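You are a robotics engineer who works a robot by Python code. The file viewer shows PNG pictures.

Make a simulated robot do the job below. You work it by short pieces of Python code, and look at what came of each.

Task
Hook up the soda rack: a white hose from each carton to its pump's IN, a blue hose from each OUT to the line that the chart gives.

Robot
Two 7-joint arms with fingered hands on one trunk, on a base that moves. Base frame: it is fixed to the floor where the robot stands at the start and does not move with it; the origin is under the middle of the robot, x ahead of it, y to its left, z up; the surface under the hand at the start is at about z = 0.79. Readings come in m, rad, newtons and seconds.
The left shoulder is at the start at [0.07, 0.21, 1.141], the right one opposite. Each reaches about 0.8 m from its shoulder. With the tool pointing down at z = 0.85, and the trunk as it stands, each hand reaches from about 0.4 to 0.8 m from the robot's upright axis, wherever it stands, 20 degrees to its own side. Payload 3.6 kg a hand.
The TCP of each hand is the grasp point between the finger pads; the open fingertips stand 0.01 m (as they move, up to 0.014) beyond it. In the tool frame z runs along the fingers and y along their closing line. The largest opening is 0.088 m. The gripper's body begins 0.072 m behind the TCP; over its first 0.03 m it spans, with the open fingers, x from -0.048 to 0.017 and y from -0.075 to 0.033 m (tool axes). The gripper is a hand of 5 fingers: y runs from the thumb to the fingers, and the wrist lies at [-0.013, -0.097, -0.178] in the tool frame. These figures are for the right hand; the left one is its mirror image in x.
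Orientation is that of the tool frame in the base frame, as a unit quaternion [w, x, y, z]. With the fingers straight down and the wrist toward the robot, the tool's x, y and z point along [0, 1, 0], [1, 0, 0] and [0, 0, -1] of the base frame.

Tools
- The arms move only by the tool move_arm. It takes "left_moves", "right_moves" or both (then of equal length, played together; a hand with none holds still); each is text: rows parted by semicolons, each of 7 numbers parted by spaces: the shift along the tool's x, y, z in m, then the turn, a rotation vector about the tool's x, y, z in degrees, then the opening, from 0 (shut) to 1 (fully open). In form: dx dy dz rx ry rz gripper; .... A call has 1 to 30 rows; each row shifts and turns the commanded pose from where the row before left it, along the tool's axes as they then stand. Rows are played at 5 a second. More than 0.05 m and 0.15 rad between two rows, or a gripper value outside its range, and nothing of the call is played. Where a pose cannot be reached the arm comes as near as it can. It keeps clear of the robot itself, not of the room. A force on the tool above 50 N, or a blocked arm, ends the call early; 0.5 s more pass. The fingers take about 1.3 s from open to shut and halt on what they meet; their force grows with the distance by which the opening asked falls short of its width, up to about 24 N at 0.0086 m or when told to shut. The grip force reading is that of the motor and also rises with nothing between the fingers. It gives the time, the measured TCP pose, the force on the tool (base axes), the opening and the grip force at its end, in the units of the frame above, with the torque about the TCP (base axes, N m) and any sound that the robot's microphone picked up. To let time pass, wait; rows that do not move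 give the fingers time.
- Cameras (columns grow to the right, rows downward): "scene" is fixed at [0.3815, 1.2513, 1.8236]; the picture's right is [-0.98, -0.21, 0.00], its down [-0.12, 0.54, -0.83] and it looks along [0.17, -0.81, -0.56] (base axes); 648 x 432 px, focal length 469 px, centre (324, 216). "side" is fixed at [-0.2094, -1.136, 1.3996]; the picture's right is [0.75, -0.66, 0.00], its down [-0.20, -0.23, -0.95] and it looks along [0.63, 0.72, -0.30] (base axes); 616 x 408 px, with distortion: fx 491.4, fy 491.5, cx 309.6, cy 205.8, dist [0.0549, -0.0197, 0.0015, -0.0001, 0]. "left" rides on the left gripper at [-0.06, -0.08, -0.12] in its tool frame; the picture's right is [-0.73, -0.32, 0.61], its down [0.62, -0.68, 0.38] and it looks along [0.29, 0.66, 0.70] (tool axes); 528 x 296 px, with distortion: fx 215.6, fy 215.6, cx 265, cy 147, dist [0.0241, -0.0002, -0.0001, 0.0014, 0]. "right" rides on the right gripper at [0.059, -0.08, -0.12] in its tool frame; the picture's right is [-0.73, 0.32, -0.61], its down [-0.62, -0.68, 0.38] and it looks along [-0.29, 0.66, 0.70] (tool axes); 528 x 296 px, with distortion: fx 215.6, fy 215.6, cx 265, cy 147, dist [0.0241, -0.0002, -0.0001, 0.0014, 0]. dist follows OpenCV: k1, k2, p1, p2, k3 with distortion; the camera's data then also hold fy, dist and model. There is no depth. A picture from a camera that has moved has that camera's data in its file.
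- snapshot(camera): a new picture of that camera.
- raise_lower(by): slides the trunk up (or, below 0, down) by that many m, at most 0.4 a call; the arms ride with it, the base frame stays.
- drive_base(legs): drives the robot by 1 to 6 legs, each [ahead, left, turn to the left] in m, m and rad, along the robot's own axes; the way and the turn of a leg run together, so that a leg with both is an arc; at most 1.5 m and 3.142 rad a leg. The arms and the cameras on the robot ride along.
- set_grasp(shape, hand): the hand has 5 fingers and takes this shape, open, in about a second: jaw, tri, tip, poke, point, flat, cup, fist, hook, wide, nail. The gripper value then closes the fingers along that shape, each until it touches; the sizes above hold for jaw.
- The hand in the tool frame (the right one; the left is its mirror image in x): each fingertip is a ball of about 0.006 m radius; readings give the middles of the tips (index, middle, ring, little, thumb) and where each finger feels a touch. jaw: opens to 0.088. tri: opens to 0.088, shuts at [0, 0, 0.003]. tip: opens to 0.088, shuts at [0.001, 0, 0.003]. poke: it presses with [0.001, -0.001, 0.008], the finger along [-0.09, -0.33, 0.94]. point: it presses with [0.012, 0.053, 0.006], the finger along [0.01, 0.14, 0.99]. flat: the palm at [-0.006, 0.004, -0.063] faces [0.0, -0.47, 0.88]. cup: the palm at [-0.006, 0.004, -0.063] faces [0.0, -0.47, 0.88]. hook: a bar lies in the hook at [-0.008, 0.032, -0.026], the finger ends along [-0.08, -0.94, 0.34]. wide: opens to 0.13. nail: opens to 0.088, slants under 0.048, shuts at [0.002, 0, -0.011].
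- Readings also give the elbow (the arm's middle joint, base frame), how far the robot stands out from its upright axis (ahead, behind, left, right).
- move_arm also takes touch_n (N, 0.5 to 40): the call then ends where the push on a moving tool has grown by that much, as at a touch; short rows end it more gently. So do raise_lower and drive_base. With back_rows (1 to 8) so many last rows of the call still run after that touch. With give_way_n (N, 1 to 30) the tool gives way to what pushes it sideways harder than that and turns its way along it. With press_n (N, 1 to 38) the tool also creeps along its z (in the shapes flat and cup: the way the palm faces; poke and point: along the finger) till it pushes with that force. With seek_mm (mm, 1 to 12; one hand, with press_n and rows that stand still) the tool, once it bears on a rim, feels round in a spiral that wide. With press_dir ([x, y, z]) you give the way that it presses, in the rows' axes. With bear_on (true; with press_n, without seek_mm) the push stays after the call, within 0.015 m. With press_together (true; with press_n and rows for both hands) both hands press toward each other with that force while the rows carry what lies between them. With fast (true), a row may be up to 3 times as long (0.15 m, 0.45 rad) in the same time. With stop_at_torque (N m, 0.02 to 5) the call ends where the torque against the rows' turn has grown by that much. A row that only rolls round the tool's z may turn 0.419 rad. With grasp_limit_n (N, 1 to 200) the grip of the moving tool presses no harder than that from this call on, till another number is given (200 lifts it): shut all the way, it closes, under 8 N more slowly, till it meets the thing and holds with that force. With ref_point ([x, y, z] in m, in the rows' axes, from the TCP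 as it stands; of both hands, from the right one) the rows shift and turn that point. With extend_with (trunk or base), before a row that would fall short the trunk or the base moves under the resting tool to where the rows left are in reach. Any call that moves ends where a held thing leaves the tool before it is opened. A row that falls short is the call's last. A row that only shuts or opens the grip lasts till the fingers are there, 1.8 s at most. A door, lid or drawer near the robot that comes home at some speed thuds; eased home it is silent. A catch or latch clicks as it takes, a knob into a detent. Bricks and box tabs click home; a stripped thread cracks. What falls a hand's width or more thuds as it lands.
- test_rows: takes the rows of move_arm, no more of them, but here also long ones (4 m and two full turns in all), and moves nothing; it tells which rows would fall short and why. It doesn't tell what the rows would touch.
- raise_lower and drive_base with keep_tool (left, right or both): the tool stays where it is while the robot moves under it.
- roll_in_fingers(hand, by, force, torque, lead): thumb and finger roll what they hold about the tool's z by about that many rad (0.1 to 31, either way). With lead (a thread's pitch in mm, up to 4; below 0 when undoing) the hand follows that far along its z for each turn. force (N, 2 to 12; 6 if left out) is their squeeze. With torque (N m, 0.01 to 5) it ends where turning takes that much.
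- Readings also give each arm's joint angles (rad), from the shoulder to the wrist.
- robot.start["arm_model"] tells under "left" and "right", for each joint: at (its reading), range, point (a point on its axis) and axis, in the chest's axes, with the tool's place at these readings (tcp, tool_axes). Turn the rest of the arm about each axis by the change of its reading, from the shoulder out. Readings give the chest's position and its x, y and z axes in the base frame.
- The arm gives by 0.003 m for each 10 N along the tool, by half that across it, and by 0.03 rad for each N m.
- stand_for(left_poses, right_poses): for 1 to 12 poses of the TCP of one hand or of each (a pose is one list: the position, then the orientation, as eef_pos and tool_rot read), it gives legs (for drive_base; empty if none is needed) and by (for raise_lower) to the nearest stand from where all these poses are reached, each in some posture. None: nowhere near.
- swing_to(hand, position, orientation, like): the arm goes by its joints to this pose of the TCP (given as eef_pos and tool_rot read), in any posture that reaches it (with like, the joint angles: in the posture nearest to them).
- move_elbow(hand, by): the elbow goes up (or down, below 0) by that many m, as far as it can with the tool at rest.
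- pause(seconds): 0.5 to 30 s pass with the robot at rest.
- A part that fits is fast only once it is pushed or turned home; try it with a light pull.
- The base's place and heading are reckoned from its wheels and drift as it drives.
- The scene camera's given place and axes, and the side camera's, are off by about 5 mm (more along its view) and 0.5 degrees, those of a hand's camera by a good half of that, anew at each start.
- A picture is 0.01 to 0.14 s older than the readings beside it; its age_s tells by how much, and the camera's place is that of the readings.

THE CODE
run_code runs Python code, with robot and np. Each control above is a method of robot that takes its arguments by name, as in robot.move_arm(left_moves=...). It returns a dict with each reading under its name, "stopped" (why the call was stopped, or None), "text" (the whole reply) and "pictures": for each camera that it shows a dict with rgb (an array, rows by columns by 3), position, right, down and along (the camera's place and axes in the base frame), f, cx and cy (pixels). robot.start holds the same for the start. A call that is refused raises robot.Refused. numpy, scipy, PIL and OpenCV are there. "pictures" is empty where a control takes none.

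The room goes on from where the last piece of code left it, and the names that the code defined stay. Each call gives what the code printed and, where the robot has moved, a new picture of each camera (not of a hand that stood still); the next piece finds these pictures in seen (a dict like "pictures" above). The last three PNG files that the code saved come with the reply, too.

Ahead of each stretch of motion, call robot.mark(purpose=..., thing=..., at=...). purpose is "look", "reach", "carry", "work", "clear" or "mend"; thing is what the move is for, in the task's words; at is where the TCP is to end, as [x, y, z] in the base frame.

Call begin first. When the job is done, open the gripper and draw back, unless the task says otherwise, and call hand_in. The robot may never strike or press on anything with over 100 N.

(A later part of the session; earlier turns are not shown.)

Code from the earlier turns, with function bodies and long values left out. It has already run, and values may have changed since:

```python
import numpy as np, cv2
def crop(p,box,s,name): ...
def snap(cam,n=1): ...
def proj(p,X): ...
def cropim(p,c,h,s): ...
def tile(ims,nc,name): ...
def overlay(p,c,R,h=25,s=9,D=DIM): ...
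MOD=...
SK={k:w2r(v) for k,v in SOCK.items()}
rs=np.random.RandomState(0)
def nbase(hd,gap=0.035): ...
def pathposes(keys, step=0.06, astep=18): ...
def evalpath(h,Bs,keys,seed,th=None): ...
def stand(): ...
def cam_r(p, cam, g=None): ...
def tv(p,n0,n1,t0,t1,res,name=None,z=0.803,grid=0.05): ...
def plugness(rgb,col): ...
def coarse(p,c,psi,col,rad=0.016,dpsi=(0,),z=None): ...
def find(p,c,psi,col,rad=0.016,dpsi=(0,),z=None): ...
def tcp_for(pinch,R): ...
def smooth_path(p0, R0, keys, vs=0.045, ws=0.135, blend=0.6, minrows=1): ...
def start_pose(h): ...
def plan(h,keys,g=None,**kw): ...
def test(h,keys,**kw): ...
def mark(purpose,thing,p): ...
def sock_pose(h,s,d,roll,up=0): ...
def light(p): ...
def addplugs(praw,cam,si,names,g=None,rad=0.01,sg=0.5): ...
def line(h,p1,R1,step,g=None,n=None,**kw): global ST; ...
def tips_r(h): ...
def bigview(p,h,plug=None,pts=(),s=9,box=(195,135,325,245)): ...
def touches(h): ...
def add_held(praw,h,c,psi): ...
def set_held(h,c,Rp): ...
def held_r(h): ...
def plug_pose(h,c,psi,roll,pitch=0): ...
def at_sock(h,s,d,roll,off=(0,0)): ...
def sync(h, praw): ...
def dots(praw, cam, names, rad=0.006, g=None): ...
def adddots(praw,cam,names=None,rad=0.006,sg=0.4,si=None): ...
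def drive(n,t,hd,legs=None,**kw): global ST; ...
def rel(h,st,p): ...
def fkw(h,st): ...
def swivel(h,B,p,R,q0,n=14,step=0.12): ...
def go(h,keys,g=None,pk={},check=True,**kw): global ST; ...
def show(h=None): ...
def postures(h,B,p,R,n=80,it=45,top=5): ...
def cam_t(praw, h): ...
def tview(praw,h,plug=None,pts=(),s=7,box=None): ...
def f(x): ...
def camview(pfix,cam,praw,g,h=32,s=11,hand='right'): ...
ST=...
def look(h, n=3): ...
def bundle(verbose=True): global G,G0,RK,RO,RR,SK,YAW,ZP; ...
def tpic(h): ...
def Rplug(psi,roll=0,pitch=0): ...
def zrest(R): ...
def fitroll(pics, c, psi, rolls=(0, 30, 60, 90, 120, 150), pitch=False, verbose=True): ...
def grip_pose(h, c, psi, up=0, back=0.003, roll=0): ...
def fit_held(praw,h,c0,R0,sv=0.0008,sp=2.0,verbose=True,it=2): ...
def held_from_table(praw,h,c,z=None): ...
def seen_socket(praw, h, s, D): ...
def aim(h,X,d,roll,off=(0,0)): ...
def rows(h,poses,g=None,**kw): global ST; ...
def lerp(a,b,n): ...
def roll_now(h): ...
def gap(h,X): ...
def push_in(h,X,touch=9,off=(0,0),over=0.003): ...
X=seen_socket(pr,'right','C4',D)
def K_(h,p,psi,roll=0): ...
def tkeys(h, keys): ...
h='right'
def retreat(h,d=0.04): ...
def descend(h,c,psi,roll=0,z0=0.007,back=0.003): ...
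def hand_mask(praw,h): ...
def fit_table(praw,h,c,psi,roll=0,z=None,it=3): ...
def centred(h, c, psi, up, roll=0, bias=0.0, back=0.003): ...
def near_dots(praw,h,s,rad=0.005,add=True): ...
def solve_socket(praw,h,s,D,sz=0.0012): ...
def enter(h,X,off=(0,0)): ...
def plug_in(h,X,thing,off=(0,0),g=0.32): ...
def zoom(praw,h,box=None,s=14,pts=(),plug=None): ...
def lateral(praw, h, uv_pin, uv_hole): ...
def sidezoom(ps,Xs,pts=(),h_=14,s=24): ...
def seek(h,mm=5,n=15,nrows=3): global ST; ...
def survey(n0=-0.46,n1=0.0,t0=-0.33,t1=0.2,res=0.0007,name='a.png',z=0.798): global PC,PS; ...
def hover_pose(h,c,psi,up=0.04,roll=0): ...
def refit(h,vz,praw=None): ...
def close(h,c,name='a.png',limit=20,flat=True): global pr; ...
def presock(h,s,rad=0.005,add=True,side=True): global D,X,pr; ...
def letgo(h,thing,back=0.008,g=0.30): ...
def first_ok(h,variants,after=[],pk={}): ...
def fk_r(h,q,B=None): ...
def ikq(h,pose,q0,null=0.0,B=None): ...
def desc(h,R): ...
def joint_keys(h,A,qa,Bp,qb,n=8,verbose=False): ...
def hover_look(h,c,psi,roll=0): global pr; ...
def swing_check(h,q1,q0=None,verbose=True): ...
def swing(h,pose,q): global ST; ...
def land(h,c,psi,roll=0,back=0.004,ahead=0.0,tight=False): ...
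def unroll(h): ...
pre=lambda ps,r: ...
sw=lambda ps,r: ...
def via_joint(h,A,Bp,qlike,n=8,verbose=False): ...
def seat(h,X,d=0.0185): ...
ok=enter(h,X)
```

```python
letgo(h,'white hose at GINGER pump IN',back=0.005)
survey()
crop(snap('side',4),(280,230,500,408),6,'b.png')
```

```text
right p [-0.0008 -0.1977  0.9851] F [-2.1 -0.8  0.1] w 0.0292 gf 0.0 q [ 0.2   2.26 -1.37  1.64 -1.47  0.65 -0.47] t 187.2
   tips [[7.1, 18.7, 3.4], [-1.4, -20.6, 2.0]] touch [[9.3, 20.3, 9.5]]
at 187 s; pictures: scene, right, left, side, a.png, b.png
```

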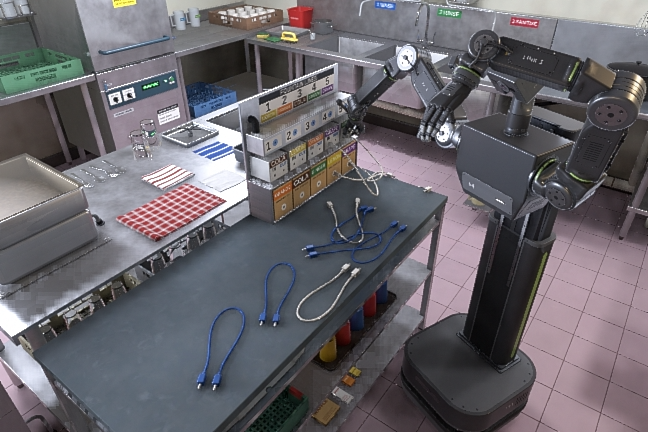

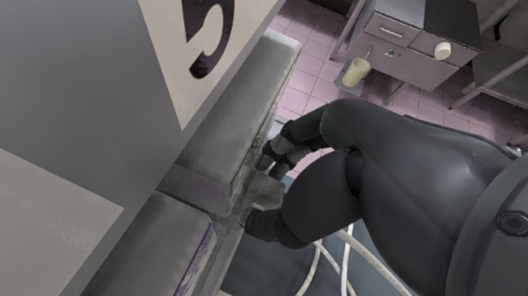

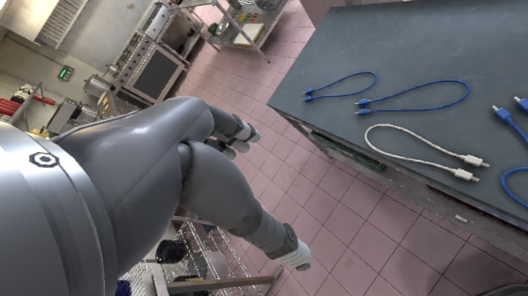

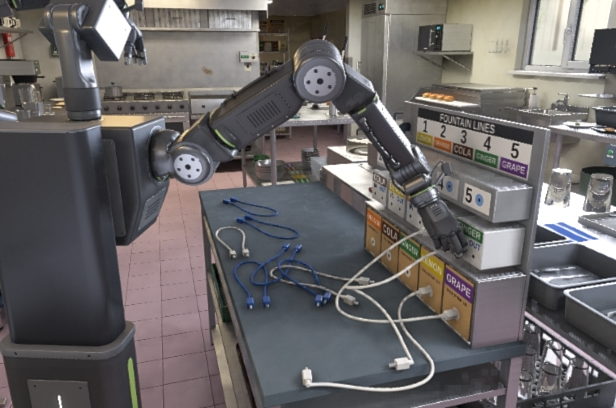

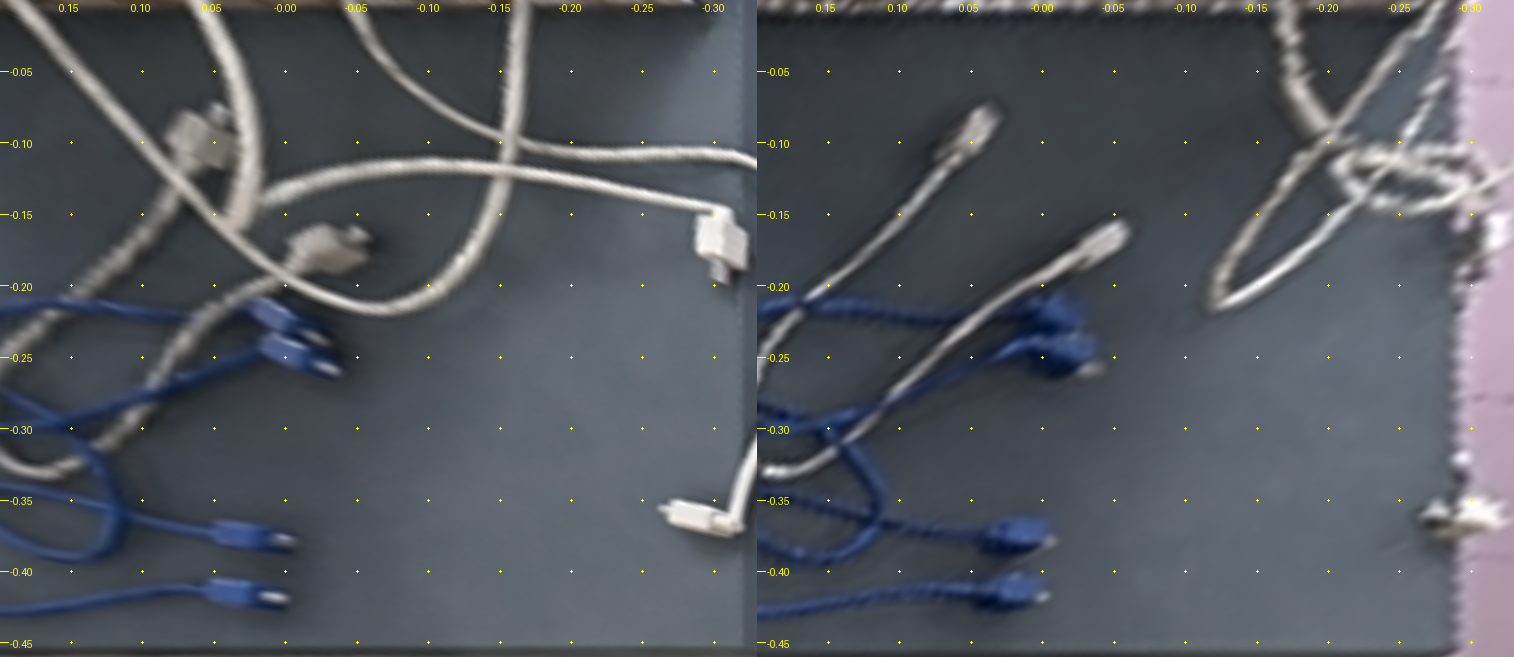

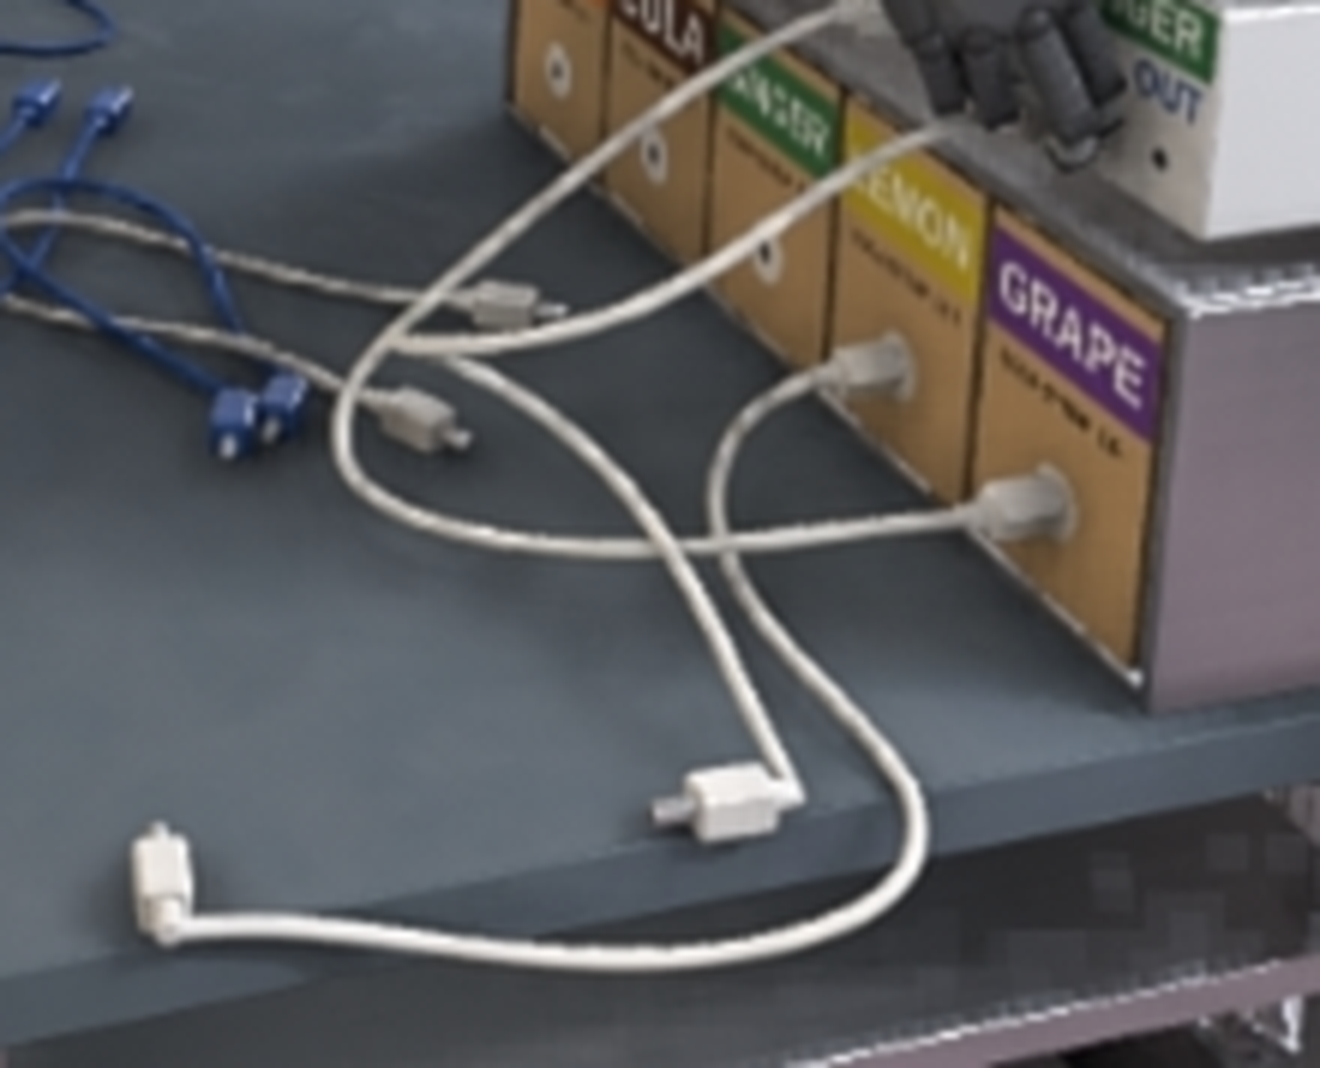

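```python
PS=cam_r(snap('side',8),'side'); PC=cam_r(snap('scene',8),'scene')
c,psi,roll,pit,R=fitroll([PS,PC],np.array([-0.168,-0.305,0.798]),180)
print(c,psi,roll)
ims=[overlay(PS,c,R,22,18),overlay(PC,c,R,22,18),cropim(PS,proj(PS,c)[0],22,18)[0],cropim(PC,proj(PC,c)[0],22,18)[0]]
# table edge
tile(ims,2,'a.png')
```

```text
fit 22.4 [ -0.1696  -0.3051 177.2476  -2.7056   0.    ]
  fit 22.5 [ -0.1699  -0.3049 178.3288  -1.5739   0.    ]
  fit 24.1 [ -0.171   -0.3061 177.9797  91.4132   0.    ]
[-0.1696 -0.3051  0.7984] 177.2475540758228 -2.7056051119646582
at 187 s; pictures: a.png
```

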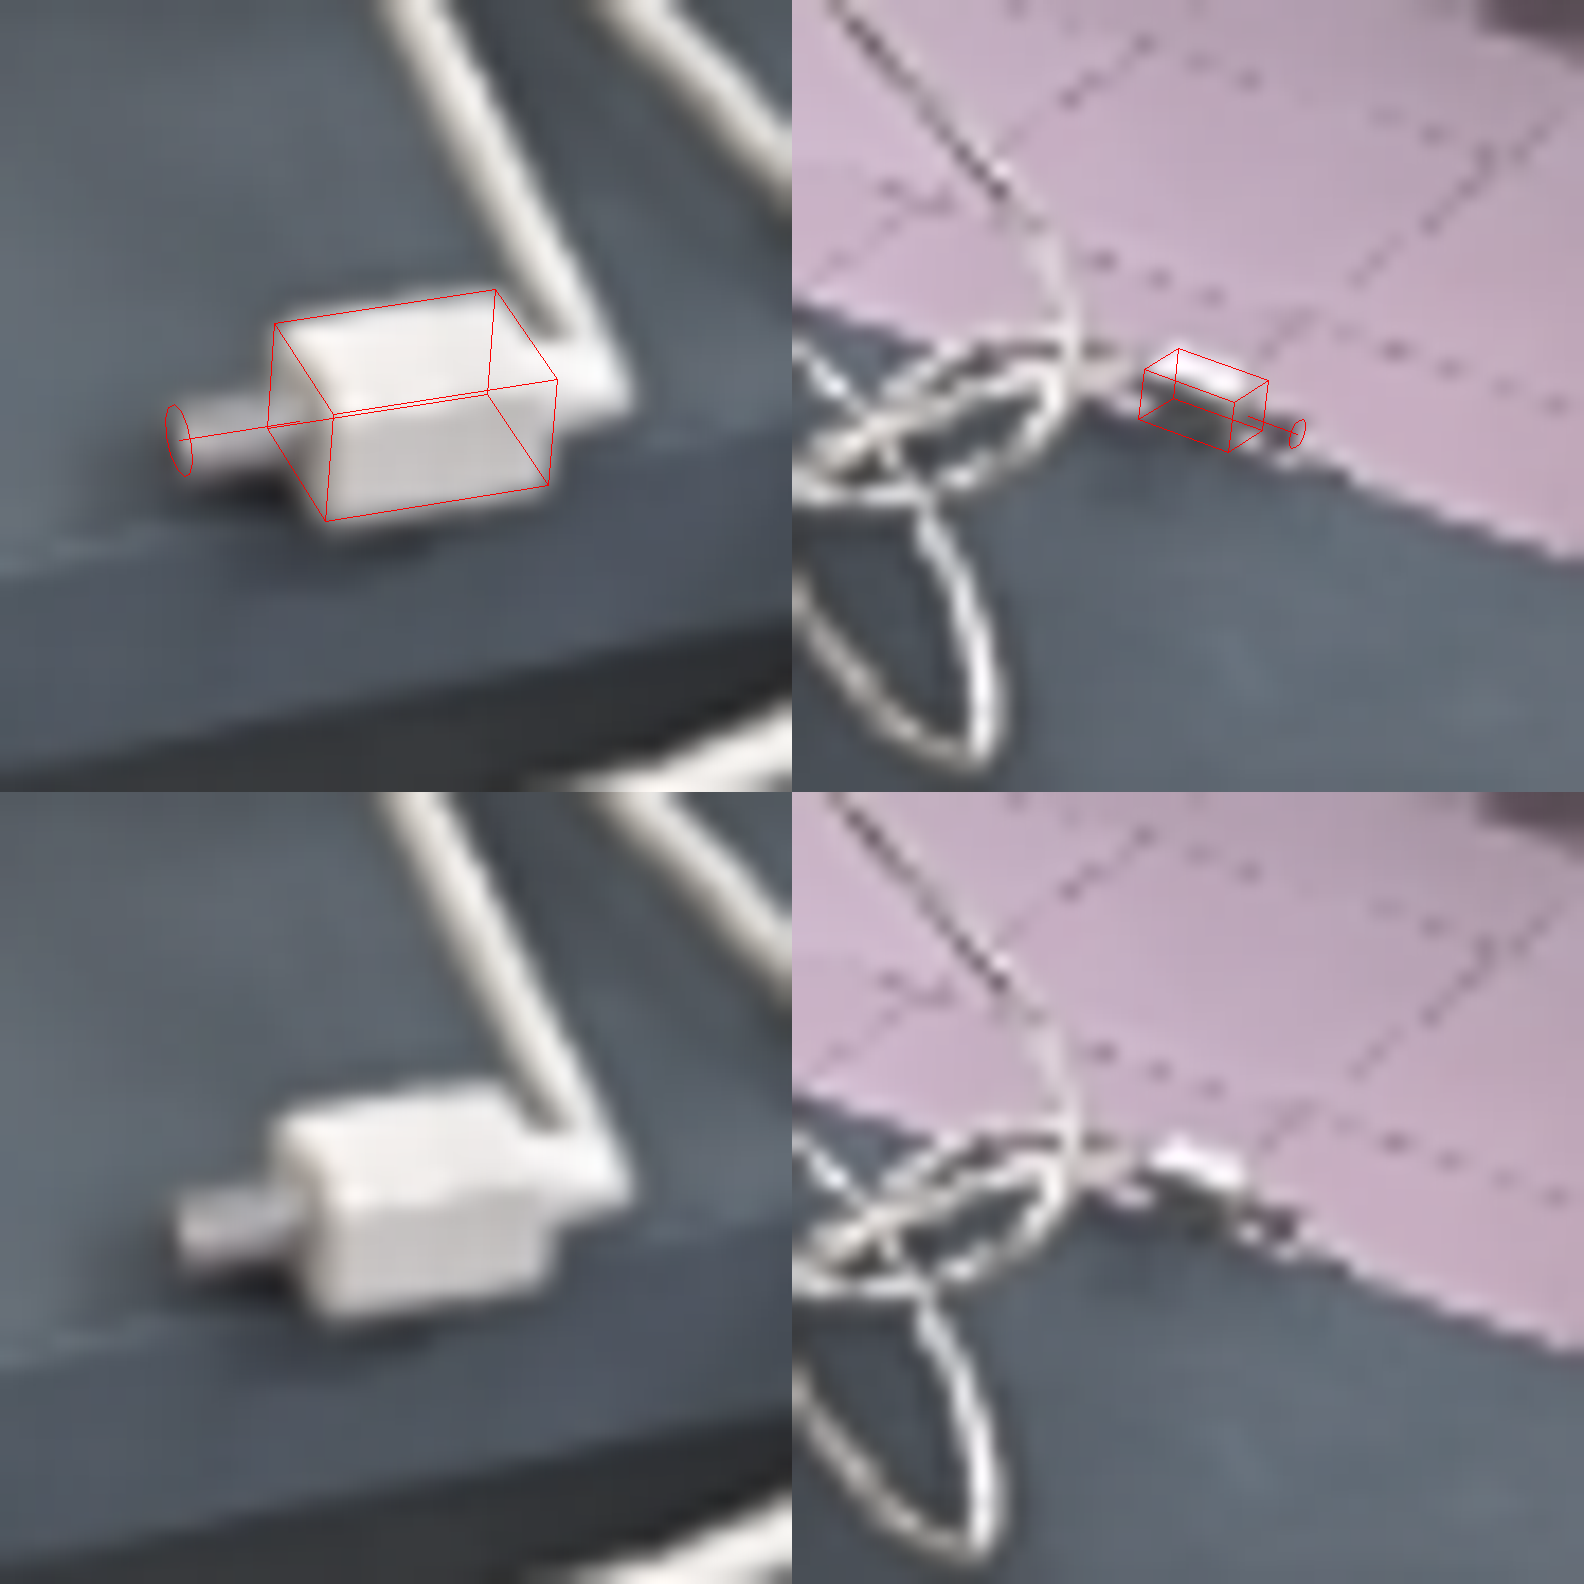

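```python
print(MOD[h]['rng'].round(2), stand())
c1=c.copy(); psi1=psi
B=stand()
for nm,P in [('pick',grip_pose(h,c1,177)),('C3',sock_pose(h,'C3',0.02,12)),('C3 r0',sock_pose(h,'C3',0.02,0))]:
    print(nm)
    for m,q,el in postures(h,B,*P,n=150): print('  ',round(m,2),q.round(2),el.round(2))
```

```text
[[-1.15  2.97]
 [-0.4   2.57]
 [-2.57  2.57]
 [ 0.03  2.51]
 [-2.86  2.86]
 [-1.41  1.41]
 [-3.    3.  ]] [-0.7484 -0.028   1.1957  1.1906]
pick
C3
   0.56 [ 1.41  0.16  2.01  1.62 -1.62 -0.62  1.25] [ 0.36 -0.29 -0.06]
   0.53 [ 1.33  0.13  1.94  1.62  1.6   0.7  -1.89] [ 0.36 -0.28 -0.08]
   0.46 [-0.66  1.92 -0.34  1.62 -1.8   0.95  0.19] [ 0.15 -0.5   0.06]
   0.25 [ 1.74  0.38  2.32  1.62  0.77  0.24 -1.48] [ 0.34 -0.34  0.03]
   0.17 [ 0.09  1.65 -0.78  1.62 -2.03  1.24  0.07] [ 0.09 -0.52  0.01]
C3 r0
   0.51 [ 1.35  0.11  2.    1.54 -2.02 -0.59  1.63] [ 0.36 -0.27 -0.08]
   0.51 [ 1.41  0.14  2.06  1.54  1.    0.53 -1.44] [ 0.36 -0.28 -0.06]
   0.26 [ 1.63  0.29  2.3   1.54  0.24  0.36 -0.92] [ 0.36 -0.32 -0.  ]
   0.17 [-0.98  2.05 -0.13  1.54 -1.69  1.07  0.16] [ 0.2  -0.48  0.05]
   0.11 [ 1.77  0.43  2.46  1.54  2.67 -0.39  2.78] [ 0.34 -0.35  0.03]
at 187 s; pictures: none, as the robot has not moved
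```

```python
import time
def search(h,keys,hds,ts,zs,nseed=24,top=8,B0=None,wd=0.0):
    Bs=np.array([[nbase(np.radians(hd))-dn,t,np.radians(hd),z] for hd in hds for t in ts for z in zs for dn in (0,)])
    rng=MOD[h]['rng']; out=[]
    seeds=rs.uniform(rng[:,0]+0.3,rng[:,1]-0.3,(nseed,7))
    for sd in seeds:
        ms,qs=evalpath(h,Bs,keys,sd); jump=np.abs(np.diff(qs,axis=0)).max((0,2)); m=ms.min(0); sing=np.abs(qs[:,:,5]).min(0)
        for i in np.where((m>0.05)&(jump<0.9))[0]: out.append((m[i],sing[i],Bs[i],qs[0,i],qs[-1,i]))
    return out
def listing(out,top=10,key=None):
    B=stand(); key=key or (lambda o:-(min(o[0],0.35)+0.5*min(o[1],0.4)-0.4*np.hypot(*(o[2]-B)[:2])-0.15*abs(o[2][2]-B[2])-0.4*abs(o[2][3]-B[3])))
    out=sorted(out,key=key); seen_=[]
    for o in out:
        if any(np.allclose(o[2],s[2]) and np.abs(o[3]-s[3]).max()<0.8 for s in seen_): continue
        seen_.append(o); print(round(o[0],2),'q6min',round(o[1],2),o[2][[0,1]].round(2),round(np.degrees(o[2][2])),o[2][3].round(2),o[3].round(1),o[4].round(1))
        if len(seen_)>=top: break
    return seen_
up=lambda p,d:np.array(p)+[0,0,d]
kc=[(c1,177,0),(up(c1,0.08),185,0),([-0.2,-0.2,0.98],260,5),([-0.17,-0.02,0.98],340,10),([-0.08,0,0.86],360,12),(SK['C3']-[0.013,0,0],360,12)]
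kw=[(c1,177,0),(up(c1,0.08),170,0),([-0.2,-0.2,0.98],100,5),([-0.17,-0.02,0.98],20,10),([-0.08,0,0.86],0,12),(SK['C3']-[0.013,0,0],0,12)]
t0=time.time()
o1=search(h,kc,[0,20,45,68.5,90],[-0.55,-0.45,-0.35,-0.25,-0.15],[1.12,1.19,1.26],12); print('ccw',time.time()-t0); s1=listing(o1)
o2=search(h,kw,[-45,-20,0,20,45,68.5,90],[-0.55,-0.45,-0.35,-0.25,-0.15],[1.12,1.19,1.26],12); print('cw'); s2=listing(o2)
```

```text
ccw 2.8151309490203857
0.06 q6min 0.76 [-0.76 -0.25] 68 1.19 [2.5 1.4 2.2 1.2 0.6 1.2 1. ] [ 1.4  0.2  2.1  0.7  0.6  1.  -0.8]
0.08 q6min 0.98 [-0.73 -0.25] 90 1.19 [ 1.7  2.4 -2.5  1.1 -0.5  1.2  1.5] [-0.9  1.9 -0.1  1.2 -1.5  1.   0.1]
cw
0.08 q6min 0.04 [-0.76 -0.25] 68 1.19 [ 2.3  1.4  2.3  1.2 -2.5 -1.2 -2.1] [ 1.4  0.2  2.1  0.7  0.6  1.  -0.8]
at 187 s; pictures: none, as the robot has not moved
```

```python
t0=time.time()
o1=search(h,kc,[45,55,68.5,80,90],[-0.36,-0.32,-0.28,-0.24,-0.2,-0.16],[1.0,1.06,1.12,1.19],16); print('ccw',time.time()-t0); s1=listing(o1)
o2=search(h,kw,[45,55,68.5,80,90],[-0.36,-0.32,-0.28,-0.24,-0.2,-0.16],[1.0,1.06,1.12,1.19],16); print('cw'); s2=listing(o2)
print('pick only'); o3=search(h,[(c1,177,0),(up(c1,0.08),177,0)],[45,68.5,90],[-0.45,-0.4,-0.36,-0.32,-0.28,-0.24,-0.2,-0.16],[1.0,1.06,1.12,1.19],16); s3=listing(o3,14)
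```

```text
ccw 5.7235941886901855
0.06 q6min 0.72 [-0.76 -0.24] 68 1.19 [2.5 1.5 2.2 1.1 0.6 1.2 1. ] [ 1.4  0.2  2.2  0.8  0.6  0.9 -0.8]
0.05 q6min 0.82 [-0.75 -0.32] 80 1.19 [2.5 1.4 2.  1.3 0.9 1.2 0.9] [ 1.4  0.4  2.1  0.7  0.6  1.  -0.7]
cw
0.09 q6min 0.13 [-0.76 -0.28] 68 1.19 [ 2.5  1.4  2.3  1.2 -2.6 -1.1 -2. ] [ 1.3  0.3  2.1  0.5  0.6  1.1 -0.7]
0.08 q6min 0.01 [-0.76 -0.24] 68 1.19 [ 2.4  1.4  2.3  1.1 -2.5 -1.2 -2.1] [ 1.4  0.2  2.1  0.8  0.6  0.9 -0.8]
0.05 q6min 0.11 [-0.75 -0.32] 80 1.19 [ 2.5  1.4  2.   1.3 -2.2 -1.2 -2.3] [ 1.4  0.4  2.1  0.7  0.6  1.  -0.7]
0.05 q6min 0.11 [-0.75 -0.36] 80 1.12 [ 2.6  1.2  1.9  1.5 -2.1 -1.2 -2.2] [ 1.5  0.4  2.2  0.5  0.5  1.2 -0.7]
pick only
0.37 q6min 0.98 [-0.76 -0.32] 68 1.19 [-0.4  1.7 -0.9  1.3  0.4  1.   1.2] [-0.3  2.  -1.1  1.5  0.5  1.   1.2]
0.33 q6min 1.05 [-0.76 -0.28] 68 1.19 [-0.   1.7 -1.4  1.2  0.4  1.1  1.2] [ 0.   1.9 -1.4  1.4  0.4  1.1  1.2]
0.34 q6min 0.94 [-0.76 -0.32] 68 1.19 [ 1.2  1.7 -2.2  1.3 -0.   0.9  1.5] [ 1.   1.9 -1.8  1.5 -0.3  1.   1.7]
0.45 q6min 0.9 [-0.76 -0.36] 68 1.19 [-0.5  1.7 -0.7  1.3  0.3  0.9  1.4] [-0.3  2.  -1.   1.5  0.5  1.   1.3]
0.49 q6min 0.88 [-0.76 -0.36] 68 1.19 [ 1.   1.6 -2.   1.3 -0.   0.9  1.5] [ 1.   1.9 -1.8  1.5 -0.3  0.9  1.8]
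0.36 q6min 0.98 [-0.76 -0.32] 68 1.12 [ 0.1  1.9 -1.3  1.4  0.3  1.   1.4] [ 0.2  2.1 -1.3  1.6  0.2  1.1  1.5]
0.52 q6min 0.83 [-0.76 -0.4 ] 68 1.19 [-0.6  1.6 -0.5  1.3  0.   0.8  1.6] [-0.4  1.9 -0.8  1.5  0.4  0.9  1.4]
0.53 q6min 0.83 [-0.76 -0.4 ] 68 1.19 [ 1.   1.6 -2.   1.3 -0.1  0.8  1.6] [ 1.   1.8 -1.7  1.5 -0.4  0.9  1.9]
0.39 q6min 0.95 [-0.76 -0.36] 68 1.12 [-0.3  1.9 -1.   1.5  0.4  1.   1.3] [-0.1  2.1 -1.1  1.6  0.4  1.   1.4]
0.35 q6min 0.96 [-0.76 -0.36] 68 1.12 [ 1.4  1.9 -2.   1.5 -0.5  1.   1.9] [ 1.2  2.  -1.7  1.6 -0.6  1.1  2.1]
0.57 q6min 0.78 [-0.76 -0.45] 68 1.19 [-0.4  1.4 -0.3  1.3 -0.5  0.8  2. ] [-0.4  1.9 -0.6  1.5  0.1  0.8  1.7]
0.56 q6min 0.79 [-0.76 -0.45] 68 1.19 [ 1.1  1.5 -1.9  1.3 -0.2  0.8  1.8] [ 1.1  1.7 -1.7  1.5 -0.5  0.9  2.1]
0.46 q6min 0.88 [-0.76 -0.4 ] 68 1.12 [-0.4  1.9 -0.8  1.5  0.4  0.9  1.4] [-0.2  2.1 -1.   1.6  0.4  1.   1.5]
0.36 q6min 0.95 [-0.76 -0.4 ] 68 1.12 [-0.6  2.  -0.7  1.5 -2.5 -1.  -1.9] [-0.4  2.2 -0.9  1.6 -2.5 -1.  -1.8]
at 187 s; pictures: none, as the robot has not moved
```

```python
B1=np.array([-0.757,-0.33,np.radians(68.5),1.19])
P1=grip_pose(h,c1,177)
for m,q,el in postures(h,B1,*P1,n=200,top=8): print('  ',round(m,2),q.round(2),el.round(2))
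def trace(h,B,keys,seed,every=2):
    ms,qs=evalpath(h,np.array([B]),keys,seed); pp=pathposes(keys)
    for i in list(range(0,len(pp),every))+[len(pp)-1]: print('   ',np.round(pp[i][0],2),round(pp[i][1]),round(ms[i,0],2),qs[i,0].round(2))
for t2 in (-0.15,-0.08):
  B2=np.array([-0.757,t2,np.radians(68.5),1.19]); dt=t2-B1[1]
  for seed in ([-0.4,1.9,-0.9,1.5,0.4,1,1.2],[-0.4,1.9,-0.9,1.5,-2.6,-1,-1.9]):
    print('cw',t2,seed)
    trace(h,B2,[([-0.2,-0.28+dt,0.95],177,0),([-0.18,0.0,0.97],90,0),([-0.13,0.02,0.92],0,10),(SK['C3']-[0.04,0,0],0,12)],seed)
```

```text
0.48 [ 0.89  1.68 -1.97  1.28  0.05  0.93  1.46] [ 0.06 -0.52 -0.  ]
   0.48 [ 0.18  1.67 -1.35  1.28  0.2   0.94  1.36] [ 0.07 -0.52  0.  ]
   0.24 [2.65 1.42 2.32 1.28 0.39 0.97 1.25] [ 0.1  -0.52  0.01]
   0.24 [-0.74  1.76 -0.66  1.28 -2.62 -1.   -1.96] [ 0.11 -0.51  0.02]
   0.23 [-0.88  1.04  0.6   1.28 -0.98  1.19  2.02] [-0.03 -0.48 -0.11]
   0.21 [-0.85  1.02  0.61  1.28  2.12 -1.21 -1.1 ] [-0.03 -0.48 -0.11]
   0.13 [ 2.48  1.4   2.44  1.28 -2.67 -0.98 -1.94] [ 0.11 -0.51  0.01]
cw -0.15 [-0.4, 1.9, -0.9, 1.5, 0.4, 1, 1.2]
    [-0.2  -0.1   0.95] 177 0.41 [ 0.08  2.15 -1.22  1.75  0.33  0.92  1.43]
    [-0.19 -0.06  0.96] 142 0.33 [ 0.33  2.23 -1.32  2.04  0.68  0.39  1.54]
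    [-0.18 -0.02  0.97] 107 0.21 [ 1.13  2.14 -1.59  2.3   0.74 -0.57  1.75]
    [-0.17  0.    0.96] 72 0.13 [ 1.22  1.87 -1.57  2.34  0.64 -1.28  2.4 ]
    [-0.15  0.01  0.94] 36 -1.07 [ 1.13  1.6  -1.42  2.15  0.87 -1.41  2.91]
    [-0.13  0.02  0.92] 0 -2.31 [ 1.29  1.41 -1.53  1.93  1.05 -1.41  3.  ]
    [-0.07  0.01  0.86] 0 -1.0 [ 1.31  1.35 -1.75  1.55  1.08 -1.41  3.  ]
    [-0.04  0.    0.84] 0 -0.54 [ 1.25  1.29 -1.77  1.36  1.11 -1.41  3.  ]
cw -0.15 [-0.4, 1.9, -0.9, 1.5, -2.6, -1, -1.9]
    [-0.2  -0.1   0.95] 177 0.33 [-0.26  2.24 -1.13  1.75 -2.49 -1.02 -1.96]
    [-0.19 -0.06  0.96] 142 0.27 [ 0.02  2.3  -1.22  2.04 -2.06 -0.56 -1.91]
    [-0.18 -0.02  0.97] 107 0.16 [-0.14  2.41 -1.    2.3  -0.64 -0.51 -2.65]
    [-0.17  0.    0.96] 72 0.02 [-0.44  2.54 -0.62  2.34  0.37 -0.68 -2.75]
    [-0.15  0.01  0.94] 36 0.1 [-0.57  2.42 -0.3   2.13  1.2  -0.91 -2.91]
    [-0.13  0.02  0.92] 0 0.21 [-0.79  2.3  -0.01  1.79  1.66 -1.16 -2.8 ]
    [-0.07  0.01  0.86] 0 0.08 [-1.02  2.21  0.06  1.52  1.63 -1.05 -2.93]
    [-0.04  0.    0.84] 0 -0.17 [-1.15  2.2   0.12  1.36  1.67 -0.97 -3.  ]
cw -0.08 [-0.4, 1.9, -0.9, 1.5, 0.4, 1, 1.2]
    [-0.2  -0.03  0.95] 177 0.41 [ 0.08  2.15 -1.22  1.75  0.33  0.92  1.43]
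    [-0.19 -0.02  0.96] 142 0.3 [ 0.35  2.26 -1.41  2.02  0.68  0.46  1.49]
    [-0.18 -0.01  0.97] 107 0.21 [ 1.16  2.32 -1.69  2.31  0.85 -0.43  1.53]
    [-0.17  0.    0.96] 72 0.1 [ 1.38  2.14 -1.76  2.42  0.6  -1.15  2.25]
    [-0.15  0.01  0.94] 36 -0.53 [ 1.14  1.83 -1.53  2.27  0.82 -1.41  2.89]
    [-0.13  0.02  0.92] 0 -1.89 [ 1.02  1.62 -1.35  2.05  1.05 -1.41  3.  ]
    [-0.07  0.01  0.86] 0 -0.82 [ 0.92  1.54 -1.41  1.7   1.04 -1.41  3.  ]
    [-0.04  0.    0.84] 0 -0.48 [ 0.88  1.49 -1.42  1.51  1.05 -1.4   3.  ]
cw -0.08 [-0.4, 1.9, -0.9, 1.5, -2.6, -1, -1.9]
    [-0.2  -0.03  0.95] 177 0.33 [-0.26  2.24 -1.13  1.75 -2.49 -1.02 -1.96]
    [-0.19 -0.02  0.96] 142 0.26 [ 0.02  2.31 -1.31  2.02 -2.08 -0.64 -1.93]
    [-0.18 -0.01  0.97] 107 0.18 [ 0.09  2.39 -1.28  2.31 -0.88 -0.46 -2.61]
    [-0.17  0.    0.96] 72 0.06 [-0.3   2.5  -0.92  2.42  0.05 -0.69 -2.63]
    [-0.15  0.01  0.94] 36 0.12 [-0.45  2.45 -0.59  2.26  0.97 -0.79 -2.76]
    [-0.13  0.02  0.92] 0 0.24 [-0.57  2.25 -0.3   1.96  1.55 -1.06 -2.76]
    [-0.07  0.01  0.86] 0 0.12 [-0.79  2.11 -0.2   1.68  1.49 -0.98 -2.88]
    [-0.04  0.    0.84] 0 0.03 [-0.97  2.06 -0.09  1.51  1.5  -0.93 -2.97]
at 187 s; pictures: none, as the robot has not moved
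```

```python
PS=cam_r(snap('side',10),'side'); PC=cam_r(snap('scene',10),'scene')
tile([tv(PS,-0.46,0.0,-0.1,0.6,0.0005,z=0.795),tv(PC,-0.46,0.0,-0.1,0.6,0.0005,z=0.795)],1,'a.png')
crop(snap('side',10),(220,235,380,320),10,'b.png')
crop(snap('scene',10),(295,185,425,275),12,'c.png')
```

```text
at 187 s; pictures: a.png, b.png, c.png
```

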